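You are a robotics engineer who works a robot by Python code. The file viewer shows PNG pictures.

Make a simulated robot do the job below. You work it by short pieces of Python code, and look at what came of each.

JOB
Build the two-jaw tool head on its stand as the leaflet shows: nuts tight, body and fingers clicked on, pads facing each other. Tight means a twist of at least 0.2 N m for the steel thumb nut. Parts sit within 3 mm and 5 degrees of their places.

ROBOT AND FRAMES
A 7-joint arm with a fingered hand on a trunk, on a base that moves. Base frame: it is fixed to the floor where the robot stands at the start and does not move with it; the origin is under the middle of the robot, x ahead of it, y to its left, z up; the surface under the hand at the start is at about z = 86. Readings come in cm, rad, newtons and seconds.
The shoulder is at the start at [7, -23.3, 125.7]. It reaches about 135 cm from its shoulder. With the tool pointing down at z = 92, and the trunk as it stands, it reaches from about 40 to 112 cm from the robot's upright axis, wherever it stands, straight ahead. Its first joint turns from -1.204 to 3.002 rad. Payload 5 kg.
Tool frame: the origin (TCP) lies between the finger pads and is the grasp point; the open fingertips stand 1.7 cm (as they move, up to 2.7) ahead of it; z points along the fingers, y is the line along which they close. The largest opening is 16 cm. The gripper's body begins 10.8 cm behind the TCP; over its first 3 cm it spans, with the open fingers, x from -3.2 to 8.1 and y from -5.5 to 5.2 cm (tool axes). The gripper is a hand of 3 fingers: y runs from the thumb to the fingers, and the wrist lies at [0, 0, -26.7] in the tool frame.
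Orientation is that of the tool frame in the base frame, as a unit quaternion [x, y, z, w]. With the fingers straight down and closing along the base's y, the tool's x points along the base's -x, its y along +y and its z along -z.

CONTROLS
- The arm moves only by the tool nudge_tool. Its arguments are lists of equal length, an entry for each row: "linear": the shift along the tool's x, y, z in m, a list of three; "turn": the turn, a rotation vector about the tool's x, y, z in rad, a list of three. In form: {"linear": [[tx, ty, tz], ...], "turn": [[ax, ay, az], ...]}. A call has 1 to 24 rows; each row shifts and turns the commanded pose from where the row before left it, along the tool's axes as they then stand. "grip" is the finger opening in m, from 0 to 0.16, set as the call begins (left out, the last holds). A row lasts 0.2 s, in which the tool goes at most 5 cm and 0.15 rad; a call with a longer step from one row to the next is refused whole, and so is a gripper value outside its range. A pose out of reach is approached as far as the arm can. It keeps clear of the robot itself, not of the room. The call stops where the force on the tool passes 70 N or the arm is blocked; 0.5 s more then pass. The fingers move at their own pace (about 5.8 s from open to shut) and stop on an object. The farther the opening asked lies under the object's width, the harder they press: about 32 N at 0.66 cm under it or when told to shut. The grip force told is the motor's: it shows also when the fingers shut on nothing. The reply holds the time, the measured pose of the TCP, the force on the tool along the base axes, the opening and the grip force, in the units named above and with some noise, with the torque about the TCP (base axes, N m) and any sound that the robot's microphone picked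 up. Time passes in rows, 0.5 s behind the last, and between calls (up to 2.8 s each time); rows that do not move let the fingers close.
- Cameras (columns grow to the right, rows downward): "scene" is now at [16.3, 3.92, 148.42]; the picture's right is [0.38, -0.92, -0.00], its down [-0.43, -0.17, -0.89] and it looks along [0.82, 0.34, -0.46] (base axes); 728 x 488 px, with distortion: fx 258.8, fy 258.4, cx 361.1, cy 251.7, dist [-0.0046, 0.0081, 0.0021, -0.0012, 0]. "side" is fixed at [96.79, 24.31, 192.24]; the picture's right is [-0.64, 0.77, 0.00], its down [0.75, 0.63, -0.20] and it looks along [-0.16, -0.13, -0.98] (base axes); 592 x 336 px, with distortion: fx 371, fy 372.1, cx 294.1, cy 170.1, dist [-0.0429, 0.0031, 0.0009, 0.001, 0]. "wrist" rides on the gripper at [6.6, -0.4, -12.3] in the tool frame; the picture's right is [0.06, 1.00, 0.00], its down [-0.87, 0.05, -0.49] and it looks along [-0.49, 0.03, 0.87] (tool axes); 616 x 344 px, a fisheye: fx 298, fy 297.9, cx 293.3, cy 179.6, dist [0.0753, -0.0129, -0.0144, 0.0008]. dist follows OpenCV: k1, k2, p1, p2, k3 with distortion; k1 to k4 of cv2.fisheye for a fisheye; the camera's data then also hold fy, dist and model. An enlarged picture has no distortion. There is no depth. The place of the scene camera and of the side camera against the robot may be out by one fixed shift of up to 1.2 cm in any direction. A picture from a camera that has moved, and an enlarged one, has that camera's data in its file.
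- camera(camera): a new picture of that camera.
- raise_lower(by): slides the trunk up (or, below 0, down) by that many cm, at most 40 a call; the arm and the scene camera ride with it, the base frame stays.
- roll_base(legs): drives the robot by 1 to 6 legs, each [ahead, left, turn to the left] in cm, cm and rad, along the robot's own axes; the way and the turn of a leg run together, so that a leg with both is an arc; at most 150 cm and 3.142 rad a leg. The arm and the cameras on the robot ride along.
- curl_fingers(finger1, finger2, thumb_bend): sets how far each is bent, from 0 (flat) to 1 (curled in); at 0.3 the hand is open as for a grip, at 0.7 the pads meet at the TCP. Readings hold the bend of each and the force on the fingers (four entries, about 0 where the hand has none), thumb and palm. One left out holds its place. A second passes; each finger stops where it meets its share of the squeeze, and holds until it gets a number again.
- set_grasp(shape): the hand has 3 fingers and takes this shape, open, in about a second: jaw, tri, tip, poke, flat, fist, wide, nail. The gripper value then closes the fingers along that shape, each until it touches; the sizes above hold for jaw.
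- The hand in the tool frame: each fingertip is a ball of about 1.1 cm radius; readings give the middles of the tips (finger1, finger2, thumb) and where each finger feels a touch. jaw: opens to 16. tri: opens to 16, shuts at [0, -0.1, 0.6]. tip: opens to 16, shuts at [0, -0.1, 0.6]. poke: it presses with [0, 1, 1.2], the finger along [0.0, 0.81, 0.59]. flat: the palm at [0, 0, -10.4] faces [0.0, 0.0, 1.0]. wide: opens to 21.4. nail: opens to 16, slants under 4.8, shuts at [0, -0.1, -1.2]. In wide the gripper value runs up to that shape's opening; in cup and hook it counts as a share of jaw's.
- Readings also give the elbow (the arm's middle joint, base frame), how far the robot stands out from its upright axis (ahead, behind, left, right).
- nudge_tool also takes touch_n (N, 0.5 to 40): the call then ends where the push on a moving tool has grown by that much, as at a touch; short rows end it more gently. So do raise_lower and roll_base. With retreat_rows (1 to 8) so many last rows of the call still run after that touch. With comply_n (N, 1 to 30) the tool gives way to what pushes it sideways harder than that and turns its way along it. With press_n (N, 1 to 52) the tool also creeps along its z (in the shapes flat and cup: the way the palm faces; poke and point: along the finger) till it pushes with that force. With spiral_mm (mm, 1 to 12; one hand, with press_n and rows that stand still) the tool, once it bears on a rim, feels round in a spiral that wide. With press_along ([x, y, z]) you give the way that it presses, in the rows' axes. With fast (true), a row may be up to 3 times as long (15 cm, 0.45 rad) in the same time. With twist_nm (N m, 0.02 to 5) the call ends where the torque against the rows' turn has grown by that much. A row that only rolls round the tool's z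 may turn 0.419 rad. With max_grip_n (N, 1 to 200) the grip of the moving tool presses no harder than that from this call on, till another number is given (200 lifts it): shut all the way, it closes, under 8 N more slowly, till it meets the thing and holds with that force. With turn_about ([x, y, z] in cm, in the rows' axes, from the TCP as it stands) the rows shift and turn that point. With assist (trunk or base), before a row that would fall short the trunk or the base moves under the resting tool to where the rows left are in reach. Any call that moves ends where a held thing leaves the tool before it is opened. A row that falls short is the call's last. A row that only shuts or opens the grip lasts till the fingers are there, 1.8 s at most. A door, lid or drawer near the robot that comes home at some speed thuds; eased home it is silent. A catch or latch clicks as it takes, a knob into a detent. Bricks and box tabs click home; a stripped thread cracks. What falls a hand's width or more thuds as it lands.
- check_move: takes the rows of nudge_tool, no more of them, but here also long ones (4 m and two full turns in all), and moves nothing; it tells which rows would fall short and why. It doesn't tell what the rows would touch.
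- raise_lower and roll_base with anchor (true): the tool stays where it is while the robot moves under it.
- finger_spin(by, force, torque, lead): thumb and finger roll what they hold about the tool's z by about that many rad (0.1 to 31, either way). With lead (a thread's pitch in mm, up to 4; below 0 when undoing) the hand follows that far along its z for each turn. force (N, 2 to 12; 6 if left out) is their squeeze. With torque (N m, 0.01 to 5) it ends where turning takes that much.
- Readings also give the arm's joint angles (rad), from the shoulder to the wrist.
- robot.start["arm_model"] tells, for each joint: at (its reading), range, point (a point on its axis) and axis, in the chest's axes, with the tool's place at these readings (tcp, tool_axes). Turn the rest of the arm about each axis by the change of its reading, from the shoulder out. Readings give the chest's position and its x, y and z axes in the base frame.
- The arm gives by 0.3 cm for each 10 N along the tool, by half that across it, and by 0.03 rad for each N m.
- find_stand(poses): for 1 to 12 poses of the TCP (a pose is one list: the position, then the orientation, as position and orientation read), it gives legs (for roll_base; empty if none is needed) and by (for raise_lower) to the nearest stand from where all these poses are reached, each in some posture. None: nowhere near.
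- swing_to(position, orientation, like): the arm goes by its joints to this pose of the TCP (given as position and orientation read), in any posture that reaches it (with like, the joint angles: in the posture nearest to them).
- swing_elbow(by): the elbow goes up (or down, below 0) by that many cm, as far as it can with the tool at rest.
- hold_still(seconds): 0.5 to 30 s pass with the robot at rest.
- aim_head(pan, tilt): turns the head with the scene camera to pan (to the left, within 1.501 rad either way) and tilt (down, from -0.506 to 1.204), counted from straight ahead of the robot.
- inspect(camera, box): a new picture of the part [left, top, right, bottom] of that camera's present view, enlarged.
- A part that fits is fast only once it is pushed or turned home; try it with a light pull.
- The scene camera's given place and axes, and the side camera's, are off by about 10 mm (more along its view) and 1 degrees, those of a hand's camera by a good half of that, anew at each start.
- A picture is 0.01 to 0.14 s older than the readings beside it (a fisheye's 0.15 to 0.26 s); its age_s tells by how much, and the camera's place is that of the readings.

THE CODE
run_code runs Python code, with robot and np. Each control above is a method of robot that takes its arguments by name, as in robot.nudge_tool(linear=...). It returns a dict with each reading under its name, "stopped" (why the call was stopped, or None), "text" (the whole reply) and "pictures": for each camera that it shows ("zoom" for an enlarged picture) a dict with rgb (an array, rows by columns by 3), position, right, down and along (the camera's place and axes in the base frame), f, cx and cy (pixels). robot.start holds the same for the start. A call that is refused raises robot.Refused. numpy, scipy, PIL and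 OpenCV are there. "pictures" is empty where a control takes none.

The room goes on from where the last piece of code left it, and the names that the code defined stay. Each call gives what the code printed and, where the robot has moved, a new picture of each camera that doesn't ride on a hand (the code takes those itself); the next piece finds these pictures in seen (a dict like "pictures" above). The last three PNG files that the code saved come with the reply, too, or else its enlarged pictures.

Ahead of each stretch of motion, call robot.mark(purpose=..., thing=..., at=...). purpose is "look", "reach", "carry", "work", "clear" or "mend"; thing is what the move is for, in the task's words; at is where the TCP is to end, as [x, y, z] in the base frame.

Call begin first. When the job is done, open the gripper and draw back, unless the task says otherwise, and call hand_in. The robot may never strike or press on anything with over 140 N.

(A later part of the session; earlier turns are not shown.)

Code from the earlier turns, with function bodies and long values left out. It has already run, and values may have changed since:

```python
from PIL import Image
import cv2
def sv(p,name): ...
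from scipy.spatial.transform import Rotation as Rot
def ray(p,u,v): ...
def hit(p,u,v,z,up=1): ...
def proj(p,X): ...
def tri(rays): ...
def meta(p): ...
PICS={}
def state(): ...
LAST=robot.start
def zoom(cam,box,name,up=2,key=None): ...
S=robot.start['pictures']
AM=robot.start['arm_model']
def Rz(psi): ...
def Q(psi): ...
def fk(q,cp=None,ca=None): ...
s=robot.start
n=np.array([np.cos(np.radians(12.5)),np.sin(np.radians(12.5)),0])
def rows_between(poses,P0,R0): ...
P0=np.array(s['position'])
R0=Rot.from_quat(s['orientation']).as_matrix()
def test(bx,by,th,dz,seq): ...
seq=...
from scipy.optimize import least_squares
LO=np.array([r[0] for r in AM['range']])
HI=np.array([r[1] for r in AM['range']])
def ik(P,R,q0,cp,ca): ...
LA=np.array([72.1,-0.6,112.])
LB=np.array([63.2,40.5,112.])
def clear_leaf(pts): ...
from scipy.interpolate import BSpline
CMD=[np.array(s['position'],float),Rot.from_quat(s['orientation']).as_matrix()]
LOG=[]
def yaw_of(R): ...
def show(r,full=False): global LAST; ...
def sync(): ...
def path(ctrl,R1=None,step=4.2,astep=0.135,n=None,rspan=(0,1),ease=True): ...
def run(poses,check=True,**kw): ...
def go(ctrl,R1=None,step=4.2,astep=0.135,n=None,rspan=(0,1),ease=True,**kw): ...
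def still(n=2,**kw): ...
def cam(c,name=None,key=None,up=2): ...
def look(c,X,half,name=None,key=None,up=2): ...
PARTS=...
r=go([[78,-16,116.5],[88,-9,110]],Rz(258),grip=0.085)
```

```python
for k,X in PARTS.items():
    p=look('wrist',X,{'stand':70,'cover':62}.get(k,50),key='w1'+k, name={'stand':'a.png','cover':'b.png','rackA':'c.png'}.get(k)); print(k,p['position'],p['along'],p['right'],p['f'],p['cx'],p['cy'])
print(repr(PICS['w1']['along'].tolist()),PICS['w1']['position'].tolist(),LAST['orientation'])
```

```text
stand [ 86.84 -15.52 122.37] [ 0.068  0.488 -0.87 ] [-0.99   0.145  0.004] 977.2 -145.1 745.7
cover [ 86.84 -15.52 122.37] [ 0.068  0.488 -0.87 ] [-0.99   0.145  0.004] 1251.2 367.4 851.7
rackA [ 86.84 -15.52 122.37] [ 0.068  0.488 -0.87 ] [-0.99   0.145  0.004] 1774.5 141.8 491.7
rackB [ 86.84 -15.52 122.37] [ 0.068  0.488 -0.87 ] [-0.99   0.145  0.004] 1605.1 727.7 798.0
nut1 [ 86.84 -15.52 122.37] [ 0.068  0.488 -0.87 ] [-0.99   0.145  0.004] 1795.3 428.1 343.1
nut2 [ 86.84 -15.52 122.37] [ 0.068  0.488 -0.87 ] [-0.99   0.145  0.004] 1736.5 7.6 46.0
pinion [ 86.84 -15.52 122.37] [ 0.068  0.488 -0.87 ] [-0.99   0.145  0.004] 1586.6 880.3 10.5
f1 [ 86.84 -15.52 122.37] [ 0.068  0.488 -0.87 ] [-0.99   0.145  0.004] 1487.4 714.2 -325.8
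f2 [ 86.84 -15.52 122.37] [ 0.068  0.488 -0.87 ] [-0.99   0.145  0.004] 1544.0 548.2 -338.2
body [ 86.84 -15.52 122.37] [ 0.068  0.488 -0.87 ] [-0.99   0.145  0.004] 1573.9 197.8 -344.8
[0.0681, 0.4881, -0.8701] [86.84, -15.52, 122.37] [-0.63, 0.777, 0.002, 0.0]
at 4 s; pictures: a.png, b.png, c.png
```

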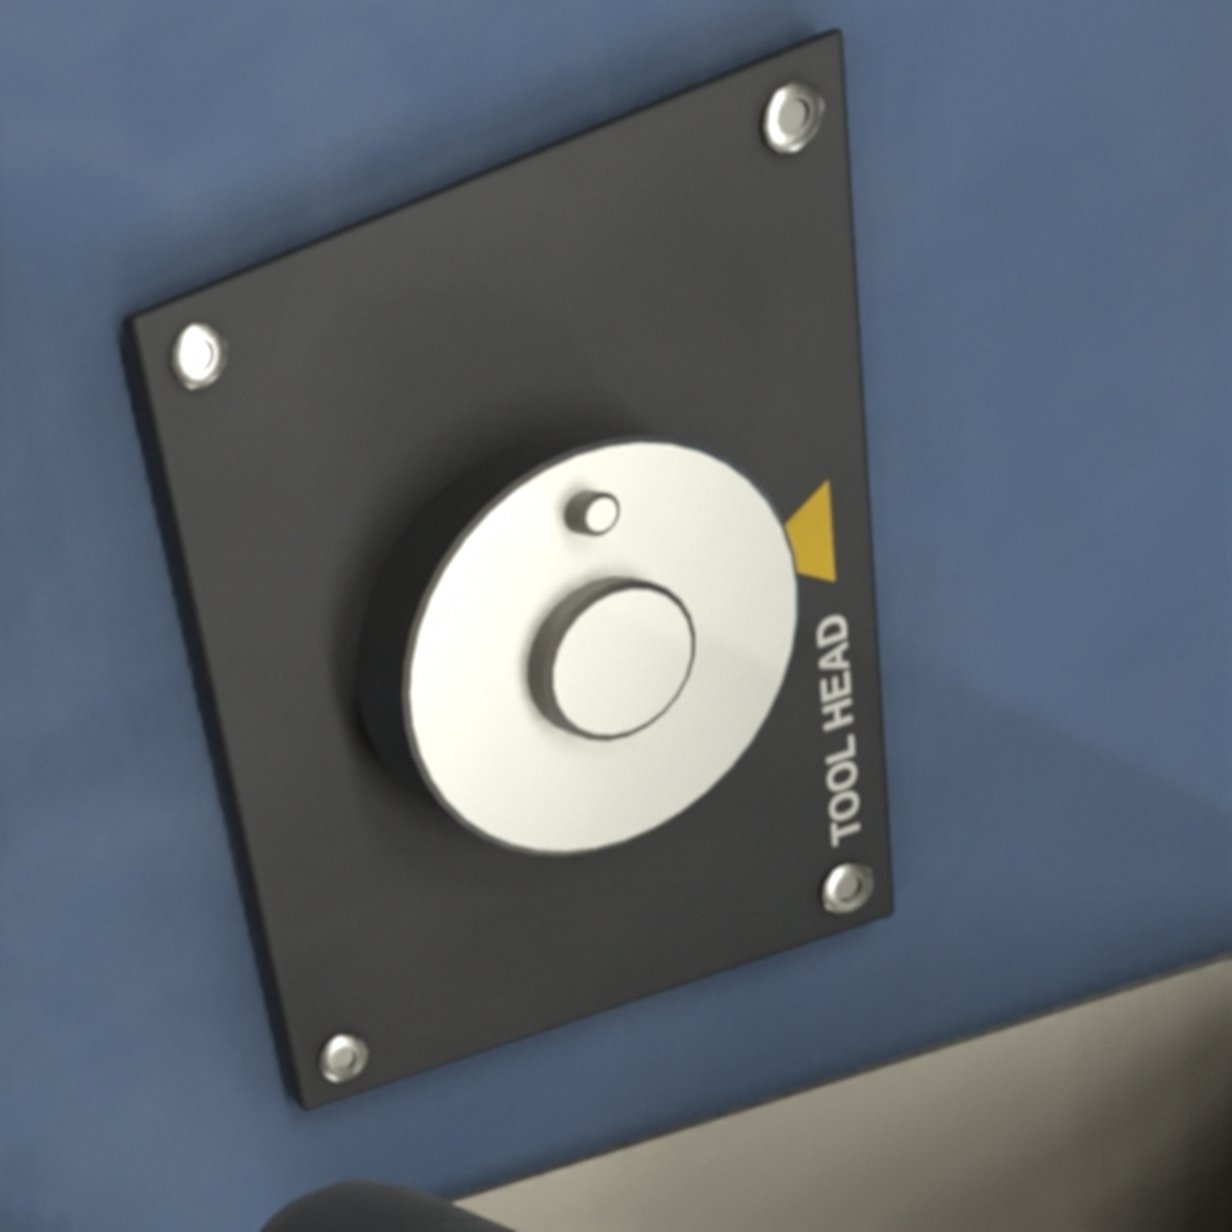

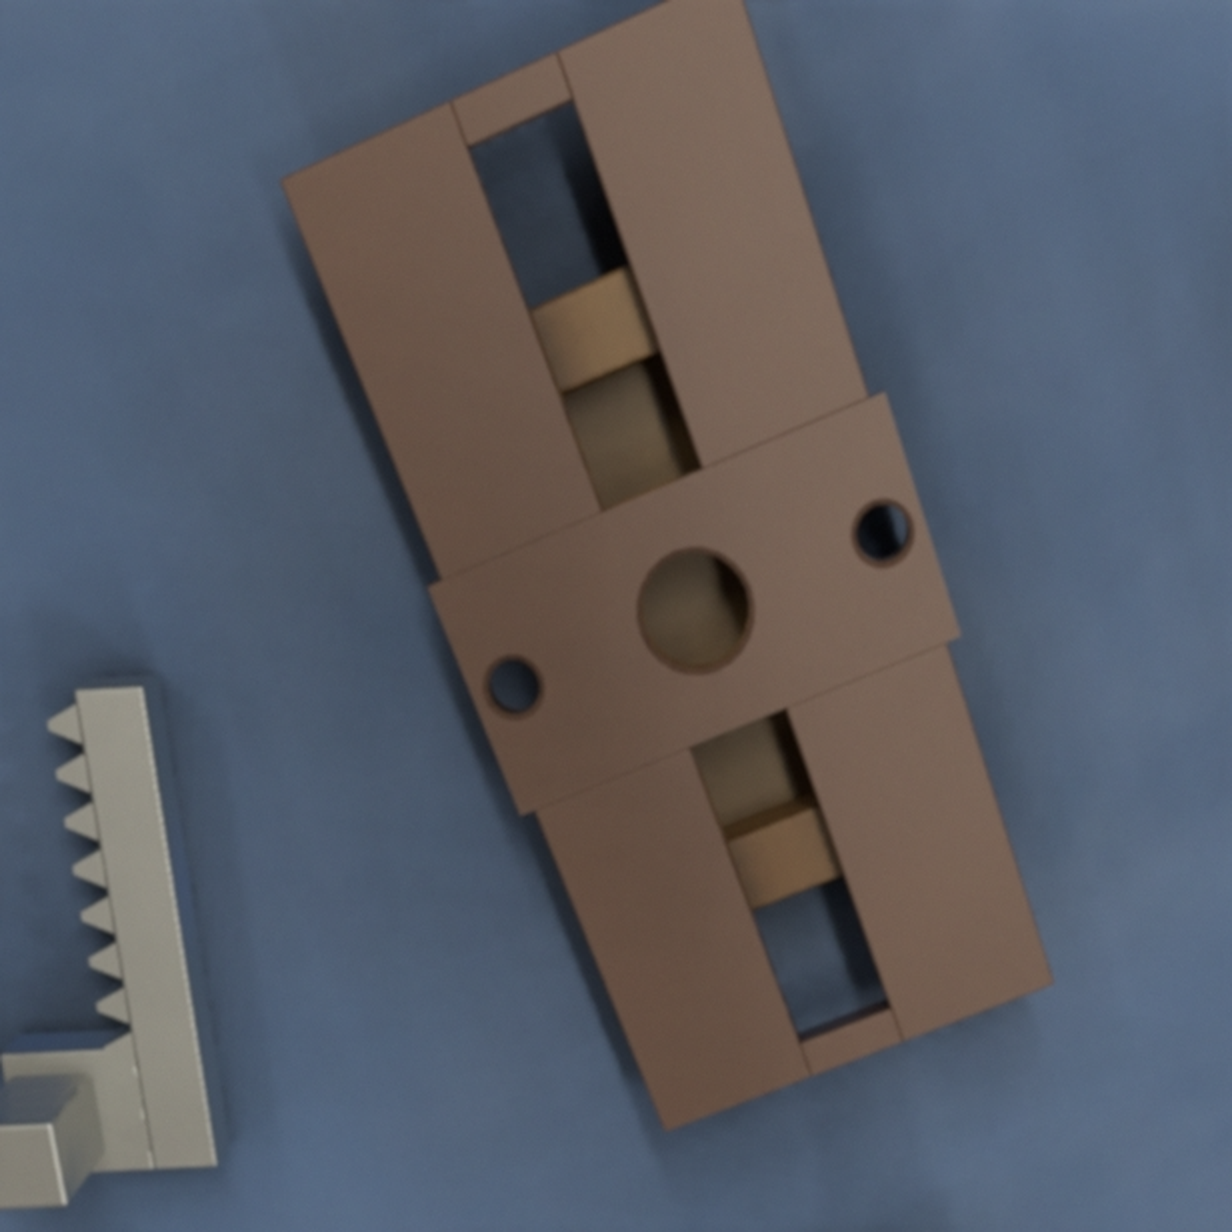

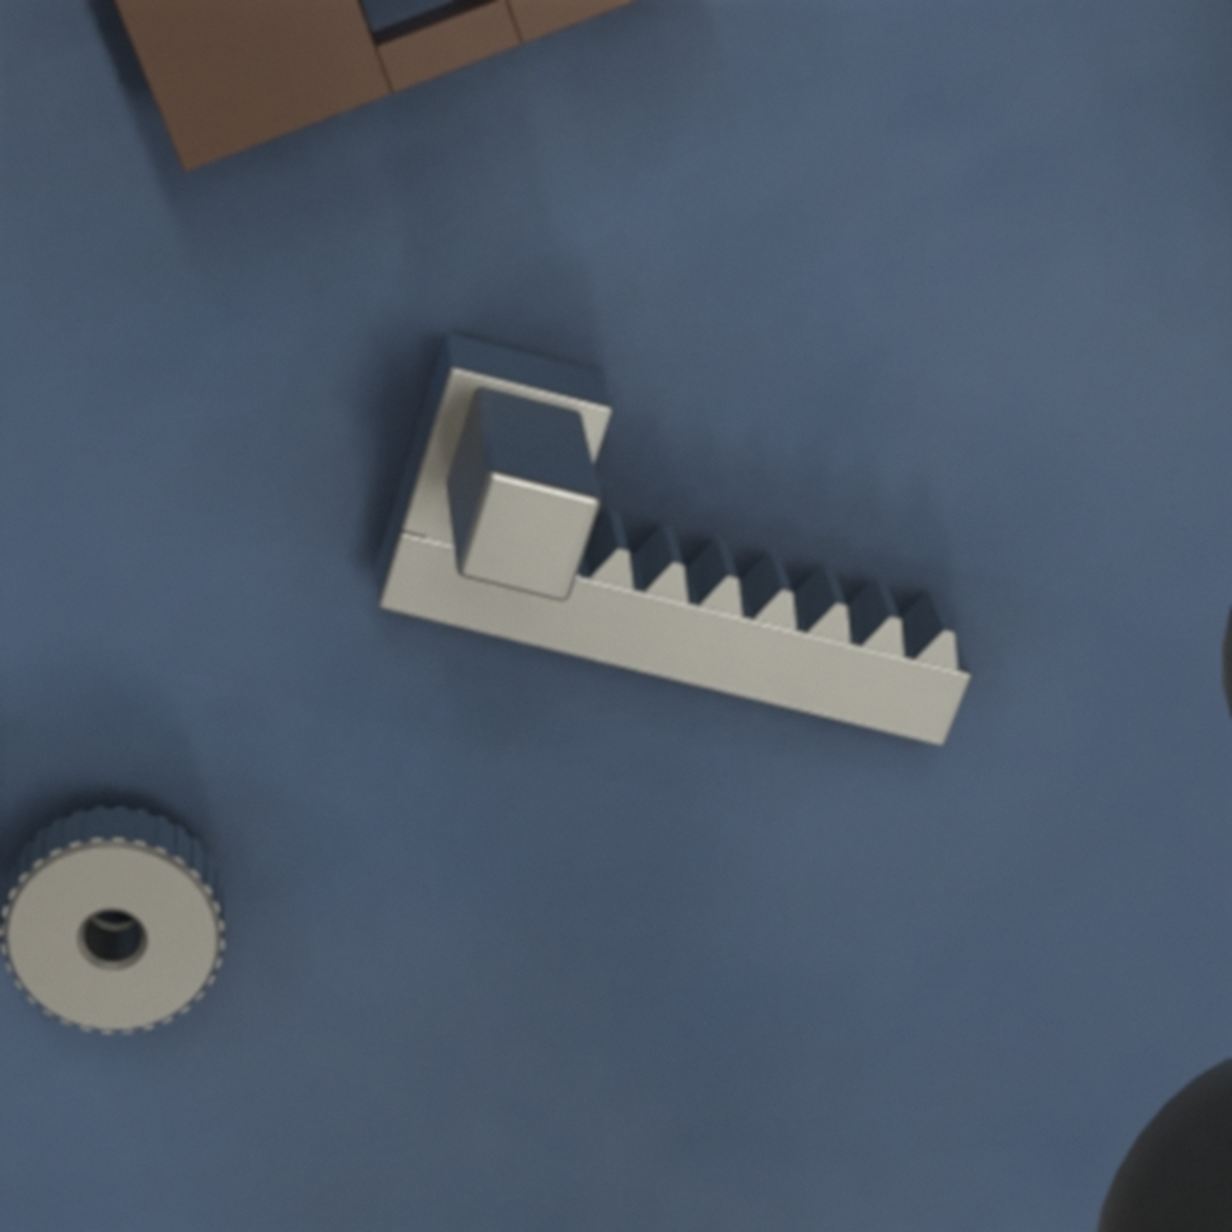

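```python
r=show(robot.roll_base(legs=[[7.4,1.7,0.35]]),True); sync()
cam('wrist','a.png','w2')
for k in ('body','f1','f2'):
    look('wrist',PARTS[k],{'body':62}.get(k,50),key='w2'+k,name={'body':'b.png','f1':'c.png'}.get(k))
```

```text
time: 5.5
position: [92.64, 24.91, 109.99]
orientation: [0.756, -0.655, -0.003, 0.002]
wrist_force: [-0.1, 0.4, -0.1]
torque: [-0.01, -0.05, -0.01]
finger_gap: 8.49
gripper_force: 0.1
shape: jaw
bend: [0.49, 0.49, 0.49]
finger forces: [0.0, 0.0, 0.0, 0.0, 0.0, 0.0]
fingertips: [[1.52, 5.32, 0.58], [-1.45, 5.34, 0.57], [0.0, -5.38, 0.48]]
joint angles: [2.164, 0.279, -2.192, 1.435, -1.218, 0.62, -0.276]
elbow: [69.39, -12.1, 154.76]
trunk travel left (down, up): [-64.8, 29.2]
robot x, y, heading: [6.8, 2.85, 0.354]
stands out: [97.3, 28.0, 28.0, 46.0]
chest position: [7.67, 2.94, 125.67]
chest axes: [[0.9389, 0.344, -0.0057], [-0.344, 0.939, 0.0022], [0.0061, -0.0001, 1.0]]
head pan, tilt: [0.393, 0.48]
  pos [ 92.64  24.91 109.99] yaw 278.19 zax [-0.007  0.001 -1.   ] | pos-cmd [ 4.64 33.91 -0.01] rot-cmd(deg) [ 0.124  0.396 20.188]
at 6 s; pictures: scene, side, a.png, b.png, c.png
```

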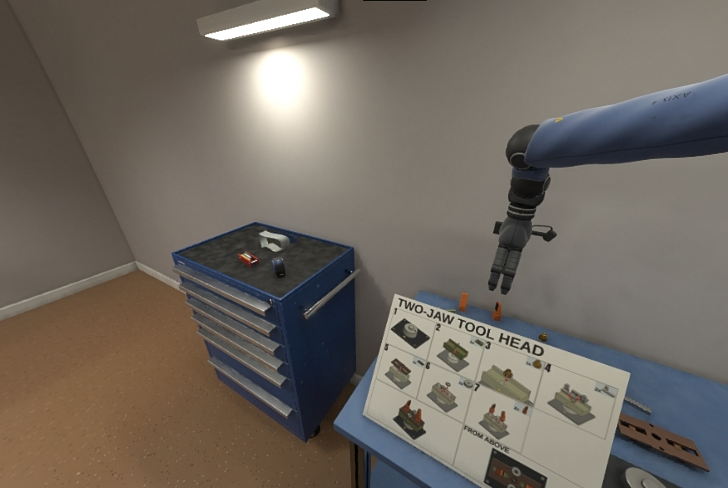

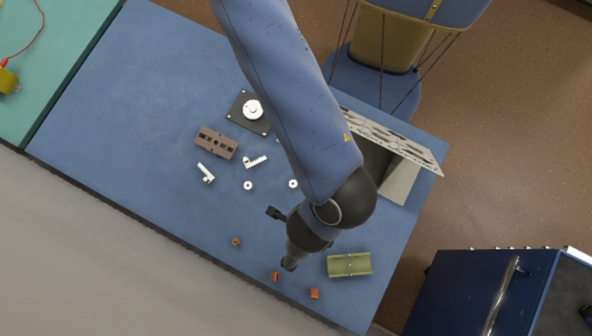

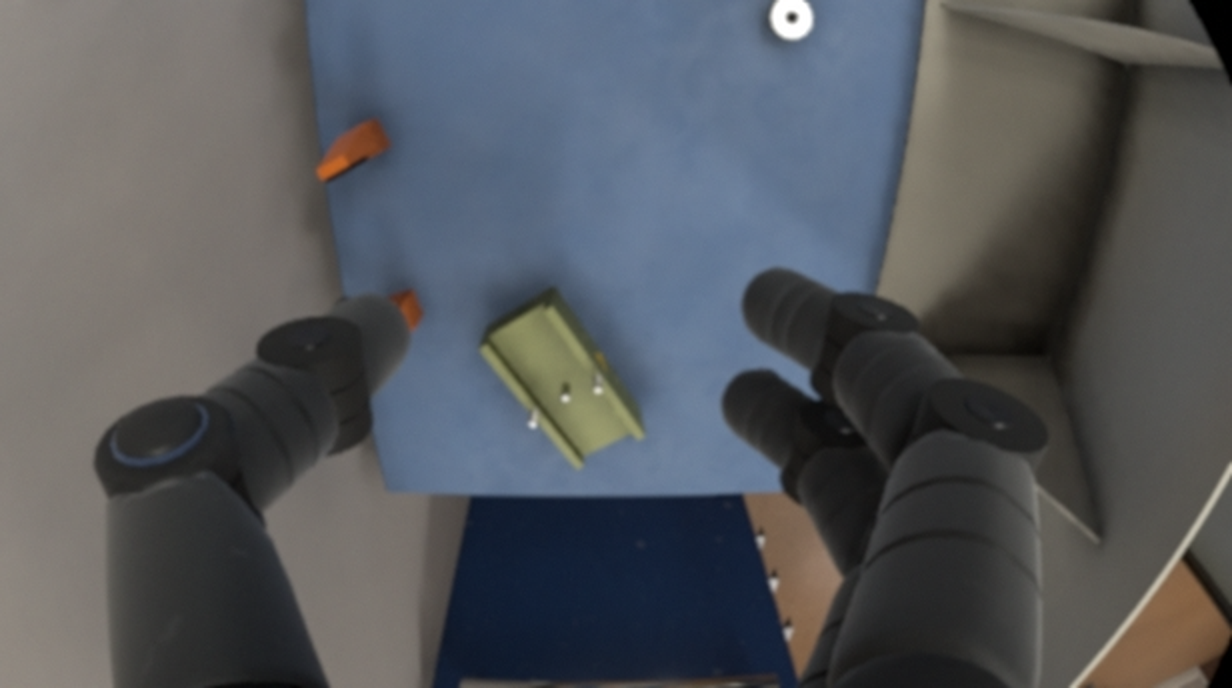

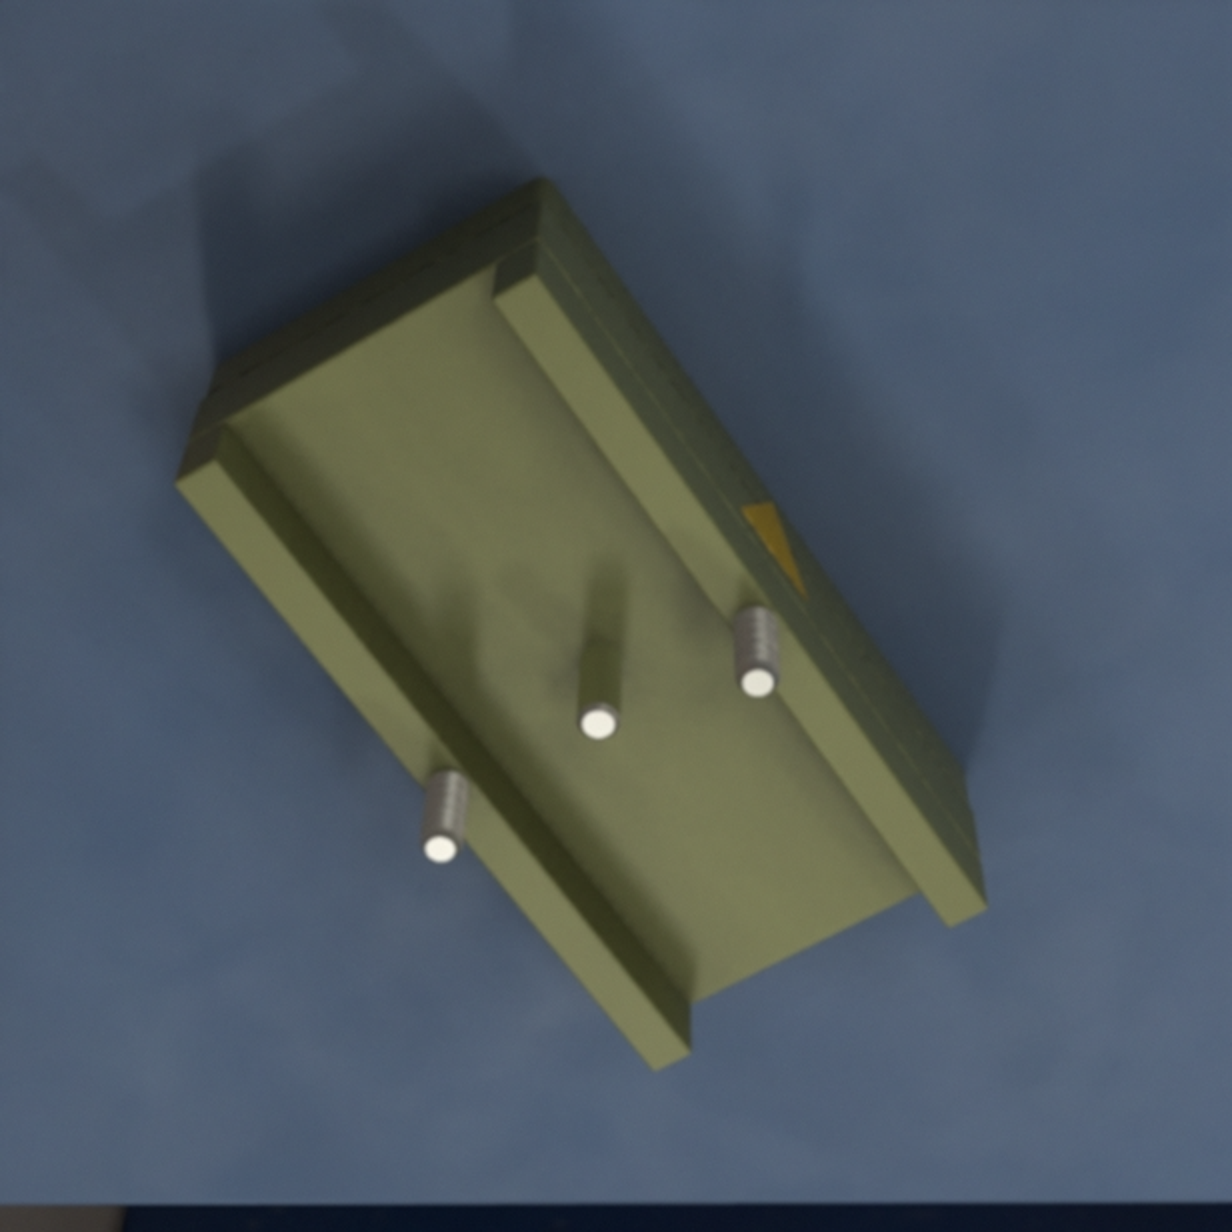

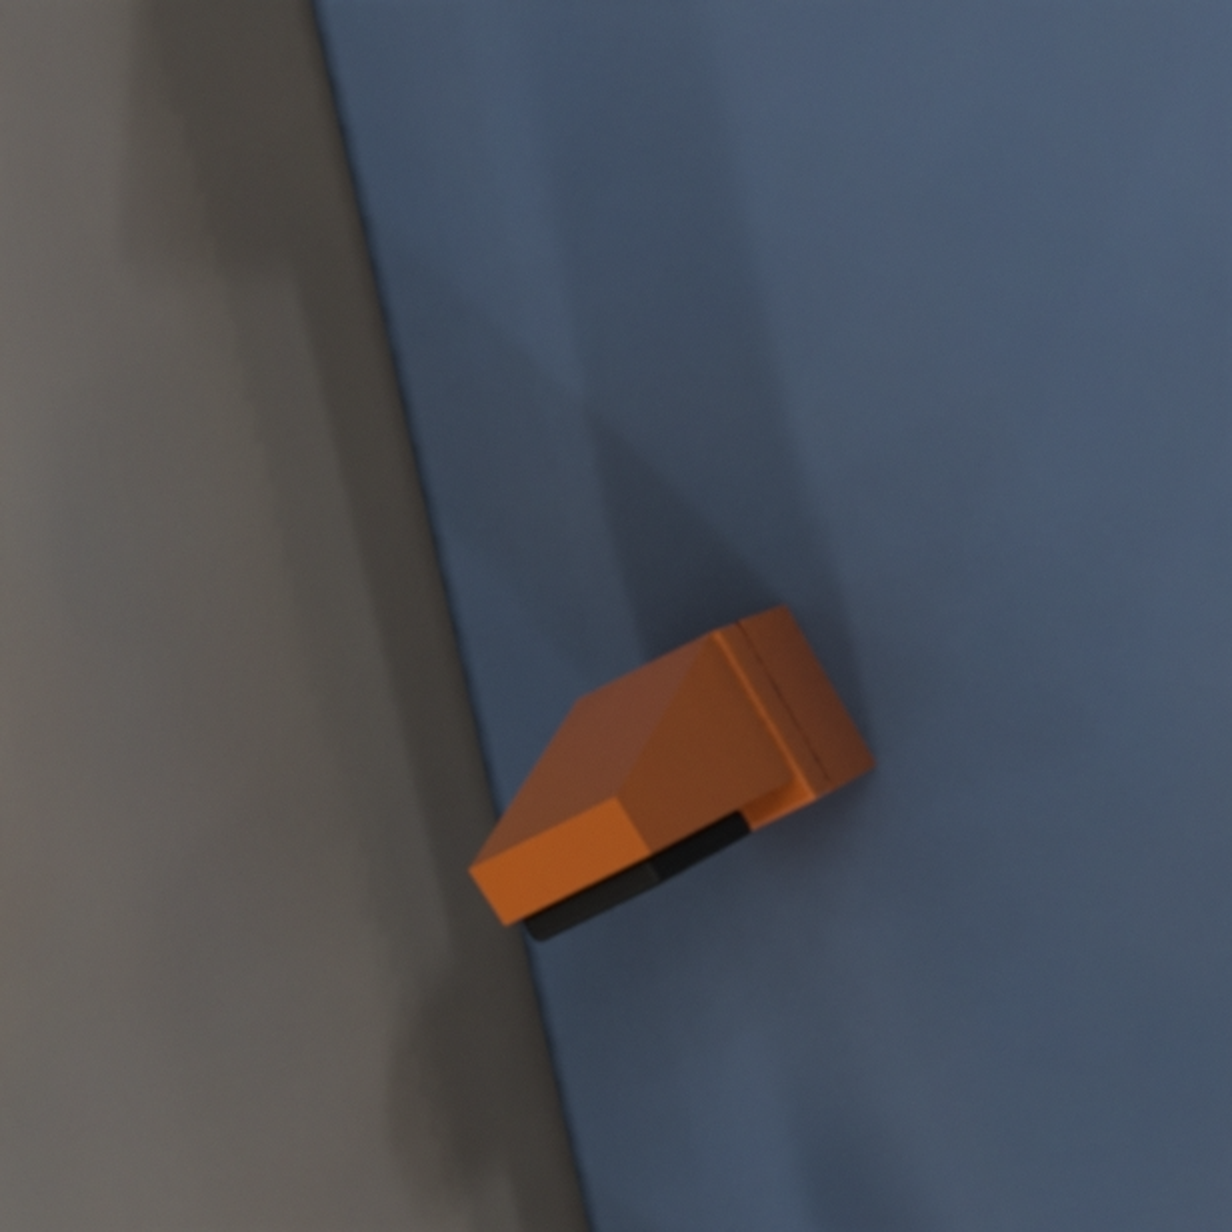

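```python
for k,c in (('zs1','side'),('zs2','side'),('zs3','side'),('zc1','scene'),('w0','wrist')):
    PICS[k]=dict(PICS[k]); PICS[k].update(cam=c,up=2,tcp=np.array(s['position']),q=np.array(s['orientation']))
OBS={
'zs1':dict(pl1=(572,80),pl2=(950,266),pl3=(792,554),pl4=(407,362),boss=(668,272),spin=(607,243),cHF=(357,527),cC=(318,598),cFR=(191,436),cFL=(539,605),cBR=(101,594)),
'zs2':dict(cBR=(96,68),cFL=(536,80),cBL=(448,240),cC=(315,72),cHB=(274,143),nut1=(621,481),nut2=(1052,464)),
'zs3':dict(b1=(789,228),b2=(1108,201),b3=(1127,359),b4=(805,388),studF=(955,224),studB=(971,368),pin=(959,294),pinion=(116,128)),
'zc1':dict(pl1=(962,931),pl2=(419,846),pl4=(830,597),boss=(661,637),spin=(741,649),cBL=(488,281),cBR=(866,321),cFR=(929,451),cFL=(527,405),cC=(701,362),cHF=(723,419),cHB=(679,308)),
'w0stand':dict(pl1=(234,437),pl2=(981,324),pl3=(1005,877),pl4=(343,966),boss=(645,719),spin=(526,734)),
'w0parts':dict(cFR=(121,450),cFL=(476,402),cBL=(494,540),cBR=(157,585),cC=(309,496),cHF=(297,435),cHB=(321,555),nut1=(724,593),nut2=(1057,404),pinion=(847,890)),
'w0body':dict(b2=(601,482),b3=(639,587),studF=(447,608),studB=(484,698),pin=(436,634)),
'w1stand':dict(pl1=(842,31),pl2=(894,913),pl3=(306,1108),pl4=(134,318),boss=(623,662),spin=(600,513)),
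'w1cover':dict(cBR=(282,180),cBL=(667,1131),cFL=(1053,982),cC=(695,610),cHF=(883,533),cHB=(514,686)),
'w1rackA':dict(nut1=(112,938),cBL=(186,172)),
'w1':dict(nut2=(691,448),pinion=(394,464)),
'w2':dict(nut2=(791.5,17)),
'w2body':dict(b1=(536,275),b2=(988,908),b3=(656,1072),b4=(176,484),studF=(758,683),studB=(440,849),pin=(598,724))}
def Rc(p):
    M=np.stack([p['right'],p['down'],p['along']],1); U,_,V=np.linalg.svd(M); return U@V
# nominal wrist mount
ks=['w0','w1','w2']
for k in ks:
    p=PICS[k];Rt=Rot.from_quat(p['q']).as_matrix(); print(Rt.T@(p['position']-p['tcp']),Rot.from_matrix(Rt.T@Rc(p)).as_rotvec()*1000)
MT=np.mean([Rot.from_quat(PICS[k]['q']).as_matrix().T@(PICS[k]['position']-PICS[k]['tcp']) for k in ks],0)
MR=Rot.from_matrix([Rot.from_quat(PICS[k]['q']).as_matrix().T@Rc(PICS[k]) for k in ks]).mean().as_matrix()
def station(p): return (p['cam'],)+tuple(np.round(p['position'],2))+tuple(np.round(p['along'],4))
CAL={c:np.zeros(6) for c in ('wrist','side','scene')}; STN={}
def corr(p,cal=None,st=None):
    cal=CAL[p['cam']] if cal is None else cal
    st=STN.get(station(p),np.zeros(6)) if st is None else st
    R=Rc(p); pos=np.array(p['position'],float)+R@cal[:3]; R=R@Rot.from_rotvec(cal[3:]).as_matrix()
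    dR=Rot.from_rotvec(st[3:]).as_matrix(); c=p['tcp'] if p['cam']=='wrist' else pos
    pos=c+dR@(pos-c)+st[:3]; R=dR@R
    q=dict(p); q.update(position=pos,right=R[:,0],down=R[:,1],along=R[:,2]); return q
def dn(p,uv): return (np.array(uv,float)+.5)/p['up']-.5
LEVEL=[['pl1','pl2','pl3','pl4'],['cFR','cFL','cBL','cBR','cC','cHF','cHB'],['b1','b2','b3','b4'],['nut1','nut2'],['studF','studB']]
def BA(sp=0.04,sr=0.0015,extra=None,verbose=True):
    global PT
    names=sorted({n for o in OBS.values() for n in o}); names=[n for n in names if len({station(PICS[k]) for k,o in OBS.items() if n in o})>1]
    X0=np.array([tri([ray(corr(PICS[k]),*dn(PICS[k],o[n])) for k,o in OBS.items() if n in o])[0] for n in names])
    sts=sorted({station(PICS[k]) for k in OBS if PICS[k]['cam']!='side'}); cams=list(CAL)
    def unpack(x): return dict(zip(cams,x[:18].reshape(3,6))),dict(zip(sts,x[18:18+6*len(sts)].reshape(-1,6))),dict(zip(names,x[18+6*len(sts):].reshape(-1,3)))
    def f(x,rep=False):
        C,St,X=unpack(x); res=[]
        for k,o in OBS.items():
            p=PICS[k]; q=corr(p,C[p['cam']],St.get(station(p),np.zeros(6))); ns=[n for n in o if n in X]
            if not ns: continue
            e=proj(q,[X[n] for n in ns])-np.array([dn(p,o[n]) for n in ns]); res.append(e.ravel()/0.6)
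            if rep: print(k,'rms px %.2f max %.2f'%(np.sqrt((e**2).mean()),abs(e).max()),ns[int(np.argmax(abs(e).max(1)))])
        for c in cams: res.append(C[c]/(np.r_[[0.35]*3,[0.007]*3] if c=='wrist' else np.r_[[1.0]*3,[0.014]*3]))
        for v in St.values(): res.append(v/np.r_[[sp]*3,[sr]*3])
        for g in LEVEL:
            z=np.array([X[n][2] for n in g if n in X]); res.append((z-z.mean())/0.015)
        if extra: res.append(extra(C,St,X))
        return np.concatenate(res)
    x0=np.r_[np.concatenate([CAL[c] for c in cams]),np.zeros(6*len(sts)),X0.ravel()]
    r=least_squares(f,x0,loss='soft_l1',f_scale=2,x_scale='jac'); C,St,PT=unpack(r.x); CAL.update(C); STN.update(St)
    sd=np.sqrt(np.diag(np.linalg.inv(r.jac.T@r.jac))); Cs,_,Xs=unpack(sd)
    if verbose:
        f(r.x,True)
        for c in cams: print(c,C[c][:3],np.degrees(C[c][3:]),'+-',Cs[c][:3],np.degrees(Cs[c][3:]))
        for k,v in St.items(): print(k[0],np.array(k[1:4]),v[:3],np.degrees(v[3:]))
        for n in names: print(n,PT[n],Xs[n])
BA()
```

```text
[  6.545  -0.415 -12.274] [-409.179 -383.438 1473.746]
[  6.677  -0.337 -12.218] [-411.408 -385.165 1472.194]
[  6.656  -0.419 -12.266] [-409.421 -388.954 1470.042]
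zs1 rms px 0.53 max 1.13 pl3
zs2 rms px 0.41 max 0.74 cBL
zs3 rms px 0.32 max 0.65 b2
zc1 rms px 0.25 max 0.80 spin
w0stand rms px 0.31 max 0.75 pl1
w0parts rms px 0.39 max 0.78 cBL
w0body rms px 0.52 max 1.21 studF
w1stand rms px 0.41 max 0.99 pl3
w1cover rms px 0.25 max 0.50 cHB
w1rackA rms px 0.33 max 0.42 nut1
w1 rms px 0.76 max 1.43 pinion
w2 rms px 0.67 max 0.90 nut2
w2body rms px 0.15 max 0.27 pin
wrist [ 0.324 -1.023 -0.287] [-0.401 -0.117  0.411] +- [0.095 0.226 0.333] [0.125 0.131 0.163]
side [ 0.209  0.553 -0.757] [0.48  0.286 1.198] +- [0.406 0.389 0.427] [0.197 0.212 0.17 ]
scene [-0.434  0.439 -0.356] [1.006 0.565 0.593] +- [0.274 0.447 0.307] [0.218 0.207 0.195]
scene [ 16.3    3.92 148.42] [-0.001  0.    -0.   ] [ 0.006 -0.008 -0.008]
wrist [ 61.76 -12.94 127.86] [-0.008  0.009  0.03 ] [ 0.028 -0.002  0.01 ]
wrist [ 86.84 -15.52 122.37] [ 0.034  0.002 -0.052] [ 0.039 -0.101 -0.03 ]
wrist [ 94.09  18.37 122.24] [-0.024 -0.012  0.015] [-0.04   0.047  0.   ]
b1 [92.744 32.925 88.416] [0.111 0.117 0.433]
b2 [84.566 41.619 88.419] [0.118 0.136 0.433]
b3 [88.717 45.575 88.415] [0.132 0.157 0.433]
b4 [96.924 36.877 88.415] [0.131 0.138 0.433]
boss [ 72.748 -10.32   89.13 ] [0.078 0.081 0.415]
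cBL [88.862 -5.956 86.911] [0.092 0.096 0.418]
cBR [ 91.491 -18.127  86.905] [0.12  0.124 0.418]
cC [ 87.352 -12.69   86.909] [0.1   0.105 0.418]
cFL [83.207 -7.203 86.903] [0.084 0.088 0.418]
cFR [ 85.817 -19.304  86.904] [0.115 0.121 0.418]
cHB [ 89.85  -12.151  86.911] [0.105 0.109 0.418]
cHF [ 84.843 -13.215  86.912] [0.097 0.102 0.418]
nut1 [91.24   2.951 86.362] [0.09  0.094 0.42 ]
nut2 [82.609 12.87  86.356] [0.073 0.074 0.42 ]
pin [90.753 39.287 88.804] [0.12  0.137 0.432]
pinion [105.802  10.707  87.107] [0.132 0.13  0.428]
pl1 [ 68.799 -18.184  85.746] [0.099 0.102 0.42 ]
pl2 [66.094 -4.532 85.742] [0.07  0.069 0.42 ]
pl3 [76.766 -2.404 85.733] [0.069 0.072 0.42 ]
pl4 [ 79.483 -16.086  85.743] [0.097 0.103 0.42 ]
spin [ 73.201 -12.483  89.009] [0.083 0.087 0.416]
studB [92.61  41.047 89.859] [0.127 0.145 0.429]
studF [88.882 37.546 89.861] [0.112 0.126 0.429]
at 6 s; pictures: none, as the robot has not moved
```

```python
def toolcam(p,cal=None):
    """camera expressed in the tool frame"""
    cal=CAL['wrist'] if cal is None else cal
    R=MR@Rot.from_rotvec(cal[3:]).as_matrix(); q=dict(p); q.update(position=MT+MR@cal[:3],right=R[:,0],down=R[:,1],along=R[:,2]); return q
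def sil(c,X,r,N=72):
    d=np.array(X)-c['position'];D=np.linalg.norm(d);d=d/D; a=np.cross(d,c['down']);a/=np.linalg.norm(a);b=np.cross(d,a)
    t=np.linspace(0,2*np.pi,N,endpoint=False); return np.array(X)-d*r*r/D+r*np.sqrt(1-r*r/D/D)*(np.outer(np.cos(t),a)+np.outer(np.sin(t),b))
def img(p,up=2,gamma=1):
    a=np.array(Image.fromarray(np.asarray(p['rgb']).astype(np.uint8)).resize((p['rgb'].shape[1]*up,p['rgb'].shape[0]*up),Image.LANCZOS))
    if gamma!=1: a=(255*(a/255.)**gamma).astype(np.uint8)
    return np.ascontiguousarray(a)
def dots(a,uv,col,up=2,r=1):
    for u,v in np.atleast_2d(uv):
        if abs(u)<1e4 and abs(v)<1e4: cv2.circle(a,(int(round(((u+.5)*up-.5)*16)),int(round(((v+.5)*up-.5)*16))),int(r*16),col,-1,cv2.LINE_AA,4)
def lines(a,uv,col,up=2,closed=False):
    cv2.polylines(a,[np.round(((np.clip(uv,-5e3,5e3)+.5)*up-.5)*16).astype(np.int32)],closed,col,1,cv2.LINE_AA,4)
for nm,box,key in (('a.png',[340,115,450,225],'w2fing'),('b.png',[115,115,225,225],'w2thumb')):
    p=zoom('wrist',box,None,key=key); p['tips']=np.array(LAST['fingertips']); a=img(p,gamma=.7)
    for X in LAST['fingertips']:
        for cal,col in ((np.zeros(6),(255,0,0)),(CAL['wrist'],(0,255,0))):
            c=toolcam(p,cal); dots(a,proj(c,sil(c,X,1.1)),col); dots(a,proj(c,X),col,r=3)
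    Image.fromarray(a).save(nm)
```

```text
at 6 s; pictures: a.png, b.png
```

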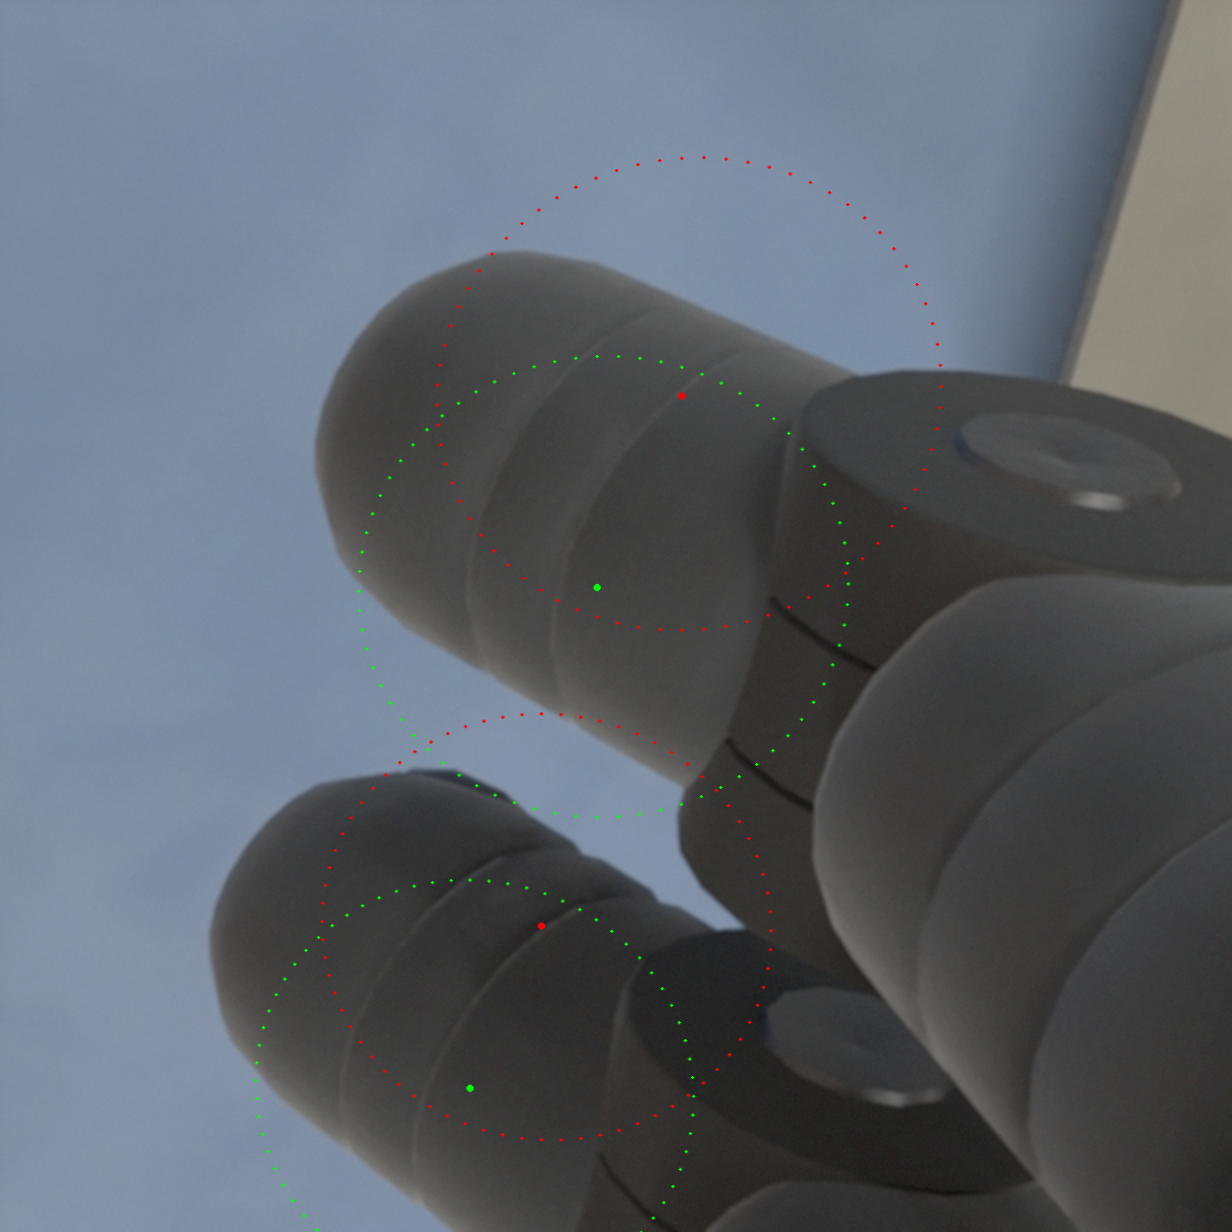

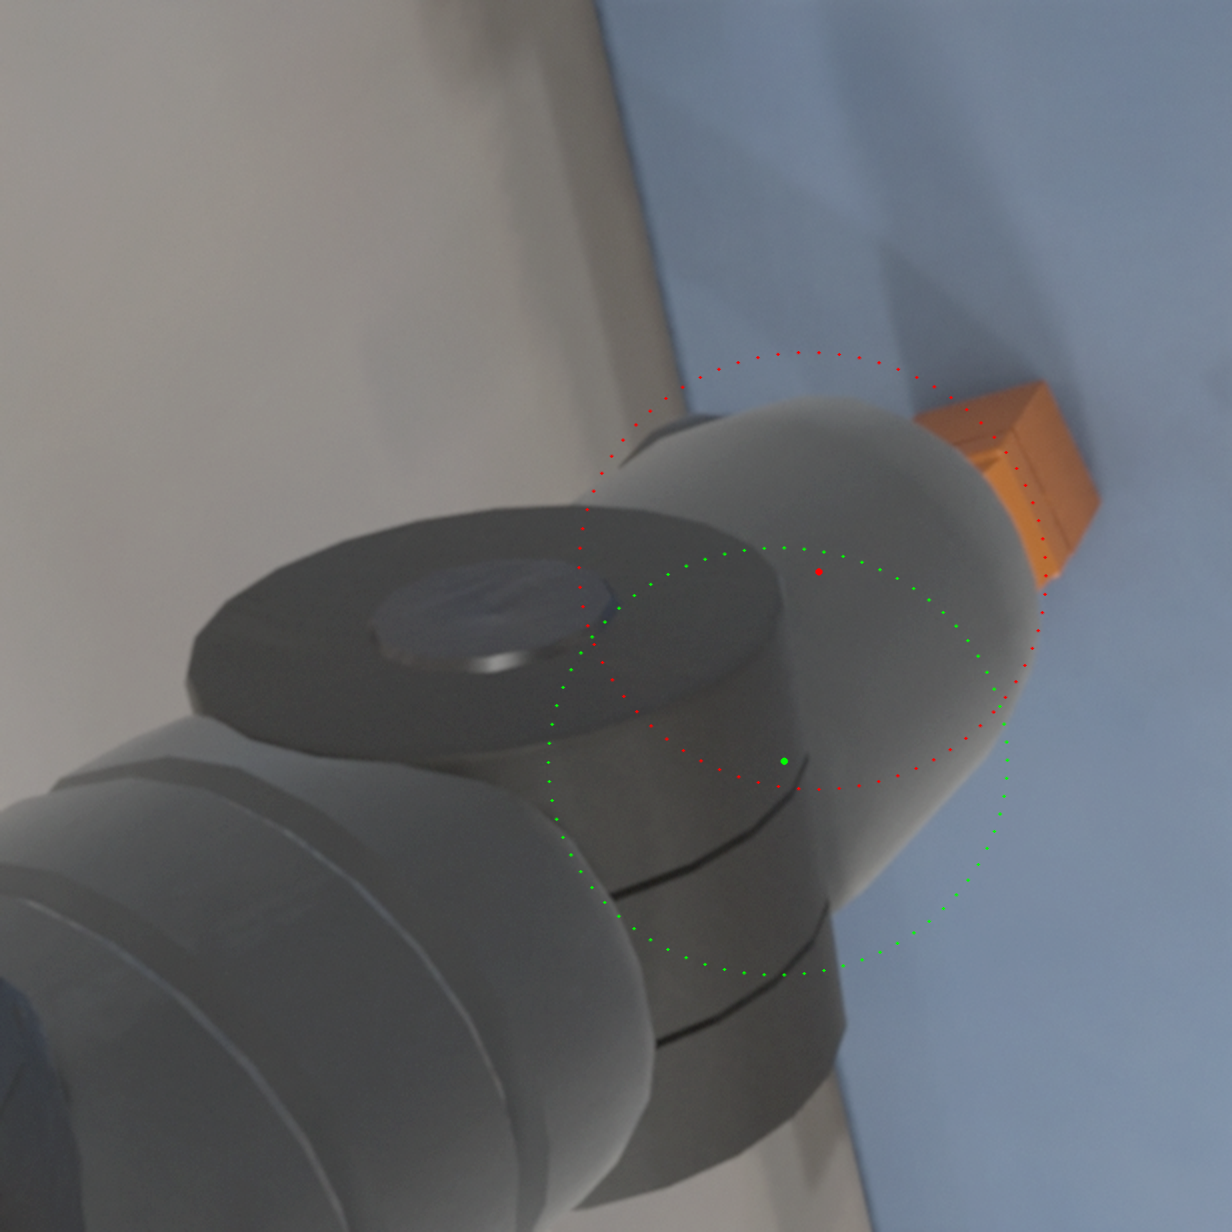

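```python
T2=np.array(LAST['fingertips']);T0=np.array(s['fingertips'])
SIL=[('w2fing',T2[0],[(315,450),(330,380),(370,320),(430,275),(520,251),(335,545),(380,608)]),
('w2fing',T2[1],[(210,945),(225,875),(265,825),(320,785),(225,1035),(270,1090)]),
('w2thumb',T2[2],[(830,397),(900,412),(960,455),(1010,520),(1038,600),(1030,670),(1000,735)]),
('w0parts',T0[0],[(1053,300),(1065,260),(1100,228),(1160,212)]),
('w0parts',T0[1],[(975,520),(990,485),(1020,463),(1070,452)])]
def tipres(cal):
    out=[]
    for k,X,uvs in SIL:
        c=toolcam(PICS[k],cal)
        for uv in uvs:
            o,d=ray(c,*dn(c,uv)); out.append(np.linalg.norm(np.cross(X-o,d)))
    return np.array(out)
def extra(C,St,X):
    e=tipres(C['wrist']); return np.r_[(e-e.mean())/0.07,(e.mean()-1.05)/0.08]
BA(extra=extra); print(tipres(CAL['wrist'])); print(toolcam(PICS['w2'])['position'])
```

```text
zs1 rms px 0.55 max 1.24 pl3
zs2 rms px 0.40 max 0.66 cBL
zs3 rms px 0.32 max 0.70 b2
zc1 rms px 0.24 max 0.68 spin
w0stand rms px 0.32 max 0.86 pl1
w0parts rms px 0.42 max 0.86 cBL
w0body rms px 0.51 max 1.15 studF
w1stand rms px 0.45 max 1.13 pl3
w1cover rms px 0.27 max 0.55 cHB
w1rackA rms px 0.34 max 0.45 nut1
w1 rms px 0.67 max 1.25 pinion
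w2 rms px 0.73 max 1.01 nut2
w2body rms px 0.16 max 0.31 pin
wrist [ 0.289 -0.328 -0.882] [-0.315  0.126 -0.049] +- [0.041 0.043 0.105] [0.116 0.12  0.129]
side [ 0.453  0.51  -1.49 ] [0.509 0.214 0.724] +- [0.404 0.379 0.222] [0.198 0.213 0.137]
scene [-0.007 -0.292 -0.688] [0.975 0.141 0.361] +- [0.255 0.316 0.243] [0.215 0.183 0.191]
scene [ 16.3    3.92 148.42] [-0.001 -0.     0.001] [ 0.006 -0.008 -0.003]
wrist [ 61.76 -12.94 127.86] [-0.023  0.03   0.026] [ 0.064  0.005 -0.013]
wrist [ 86.84 -15.52 122.37] [ 0.13  -0.008 -0.05 ] [ 0.033 -0.187 -0.058]
wrist [ 94.09  18.37 122.24] [-0.055 -0.022  0.015] [-0.046  0.106  0.011]
b1 [92.544 33.141 89.307] [0.082 0.098 0.169]
b2 [84.301 41.744 89.309] [0.097 0.119 0.168]
b3 [88.41  45.725 89.305] [0.105 0.137 0.169]
b4 [96.68  37.121 89.305] [0.097 0.117 0.169]
boss [ 72.94  -10.211  90.043] [0.066 0.05  0.126]
cBL [88.979 -5.715 87.816] [0.072 0.063 0.133]
cBR [ 91.711 -17.843  87.81 ] [0.093 0.076 0.133]
cC [ 87.531 -12.45   87.814] [0.079 0.064 0.133]
cFL [83.347 -7.01  87.809] [0.068 0.056 0.132]
cFR [ 86.057 -19.065  87.809] [0.094 0.074 0.133]
cHB [ 90.019 -11.889  87.816] [0.082 0.067 0.133]
cHF [ 85.03  -12.995  87.818] [0.078 0.061 0.132]
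nut1 [91.278  3.196 87.257] [0.069 0.071 0.139]
nut2 [82.586 13.023 87.251] [0.062 0.065 0.139]
pin [90.498 39.475 89.686] [0.092 0.119 0.169]
pinion [105.758  11.06   87.972] [0.095 0.103 0.171]
pl1 [ 69.065 -18.094  86.656] [0.084 0.063 0.132]
pl2 [66.253 -4.493 86.649] [0.063 0.051 0.133]
pl3 [76.881 -2.278 86.642] [0.061 0.053 0.133]
pl4 [ 79.707 -15.909  86.653] [0.082 0.061 0.132]
spin [ 73.409 -12.366  89.925] [0.07  0.052 0.126]
studB [92.337 41.247 90.741] [0.096 0.125 0.163]
studF [88.646 37.722 90.743] [0.087 0.108 0.163]
[1.133 1.149 1.141 1.121 1.075 1.098 1.072 1.157 1.163 1.124 1.104 1.163 1.114 1.218 1.22  1.171 1.134 1.13  1.105 1.096 1.086 1.138 1.136 1.097
 1.123 1.103 1.041 0.981]
[  7.361  -0.147 -12.86 ]
at 6 s; pictures: none, as the robot has not moved
```

```python
robot.mark(purpose='reach',thing='body',at=[90.49,39.46,88.6])
r=go([[90.6,38.5,104],[90.49,39.46,94.5]],Rz(313.8),rspan=(0,0.85))
cam('wrist','a.png','w3')
look('wrist',[90.5,39.5,88.5],115,'b.png','w3body');look('wrist',PT['pin'],52,'c.png','w3bodyc');
look('wrist',PARTS['f2'],50,None,'w3f2');
```

```text
time: 7.6 | wrist_force: [0.2, 0.0, -0.4] | torque: [0.0, 0.01, 0.01] | finger_gap: 8.48 | gripper_force: 0.1 | finger forces: [0.1, 0.0, 0.0, 0.0, 0.0, 0.0] | fingertips: [[1.52, 5.32, 0.58], [-1.45, 5.34, 0.57], [0.06, -5.5, 0.48]] | joint angles: [1.962, 0.045, -2.227, 1.265, -1.066, 0.55, -0.757] | joints allow a turn about the tool's z of: [3.84, -2.443]
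  pos [90.43 39.32 94.53] yaw 313.99 zax [ 0.001  0.002 -1.   ] | pos-cmd [-0.06 -0.14  0.03] rot-cmd(deg) [ 0.105 -0.045  0.194]
at 8 s; pictures: scene, side, a.png, b.png, c.png
```

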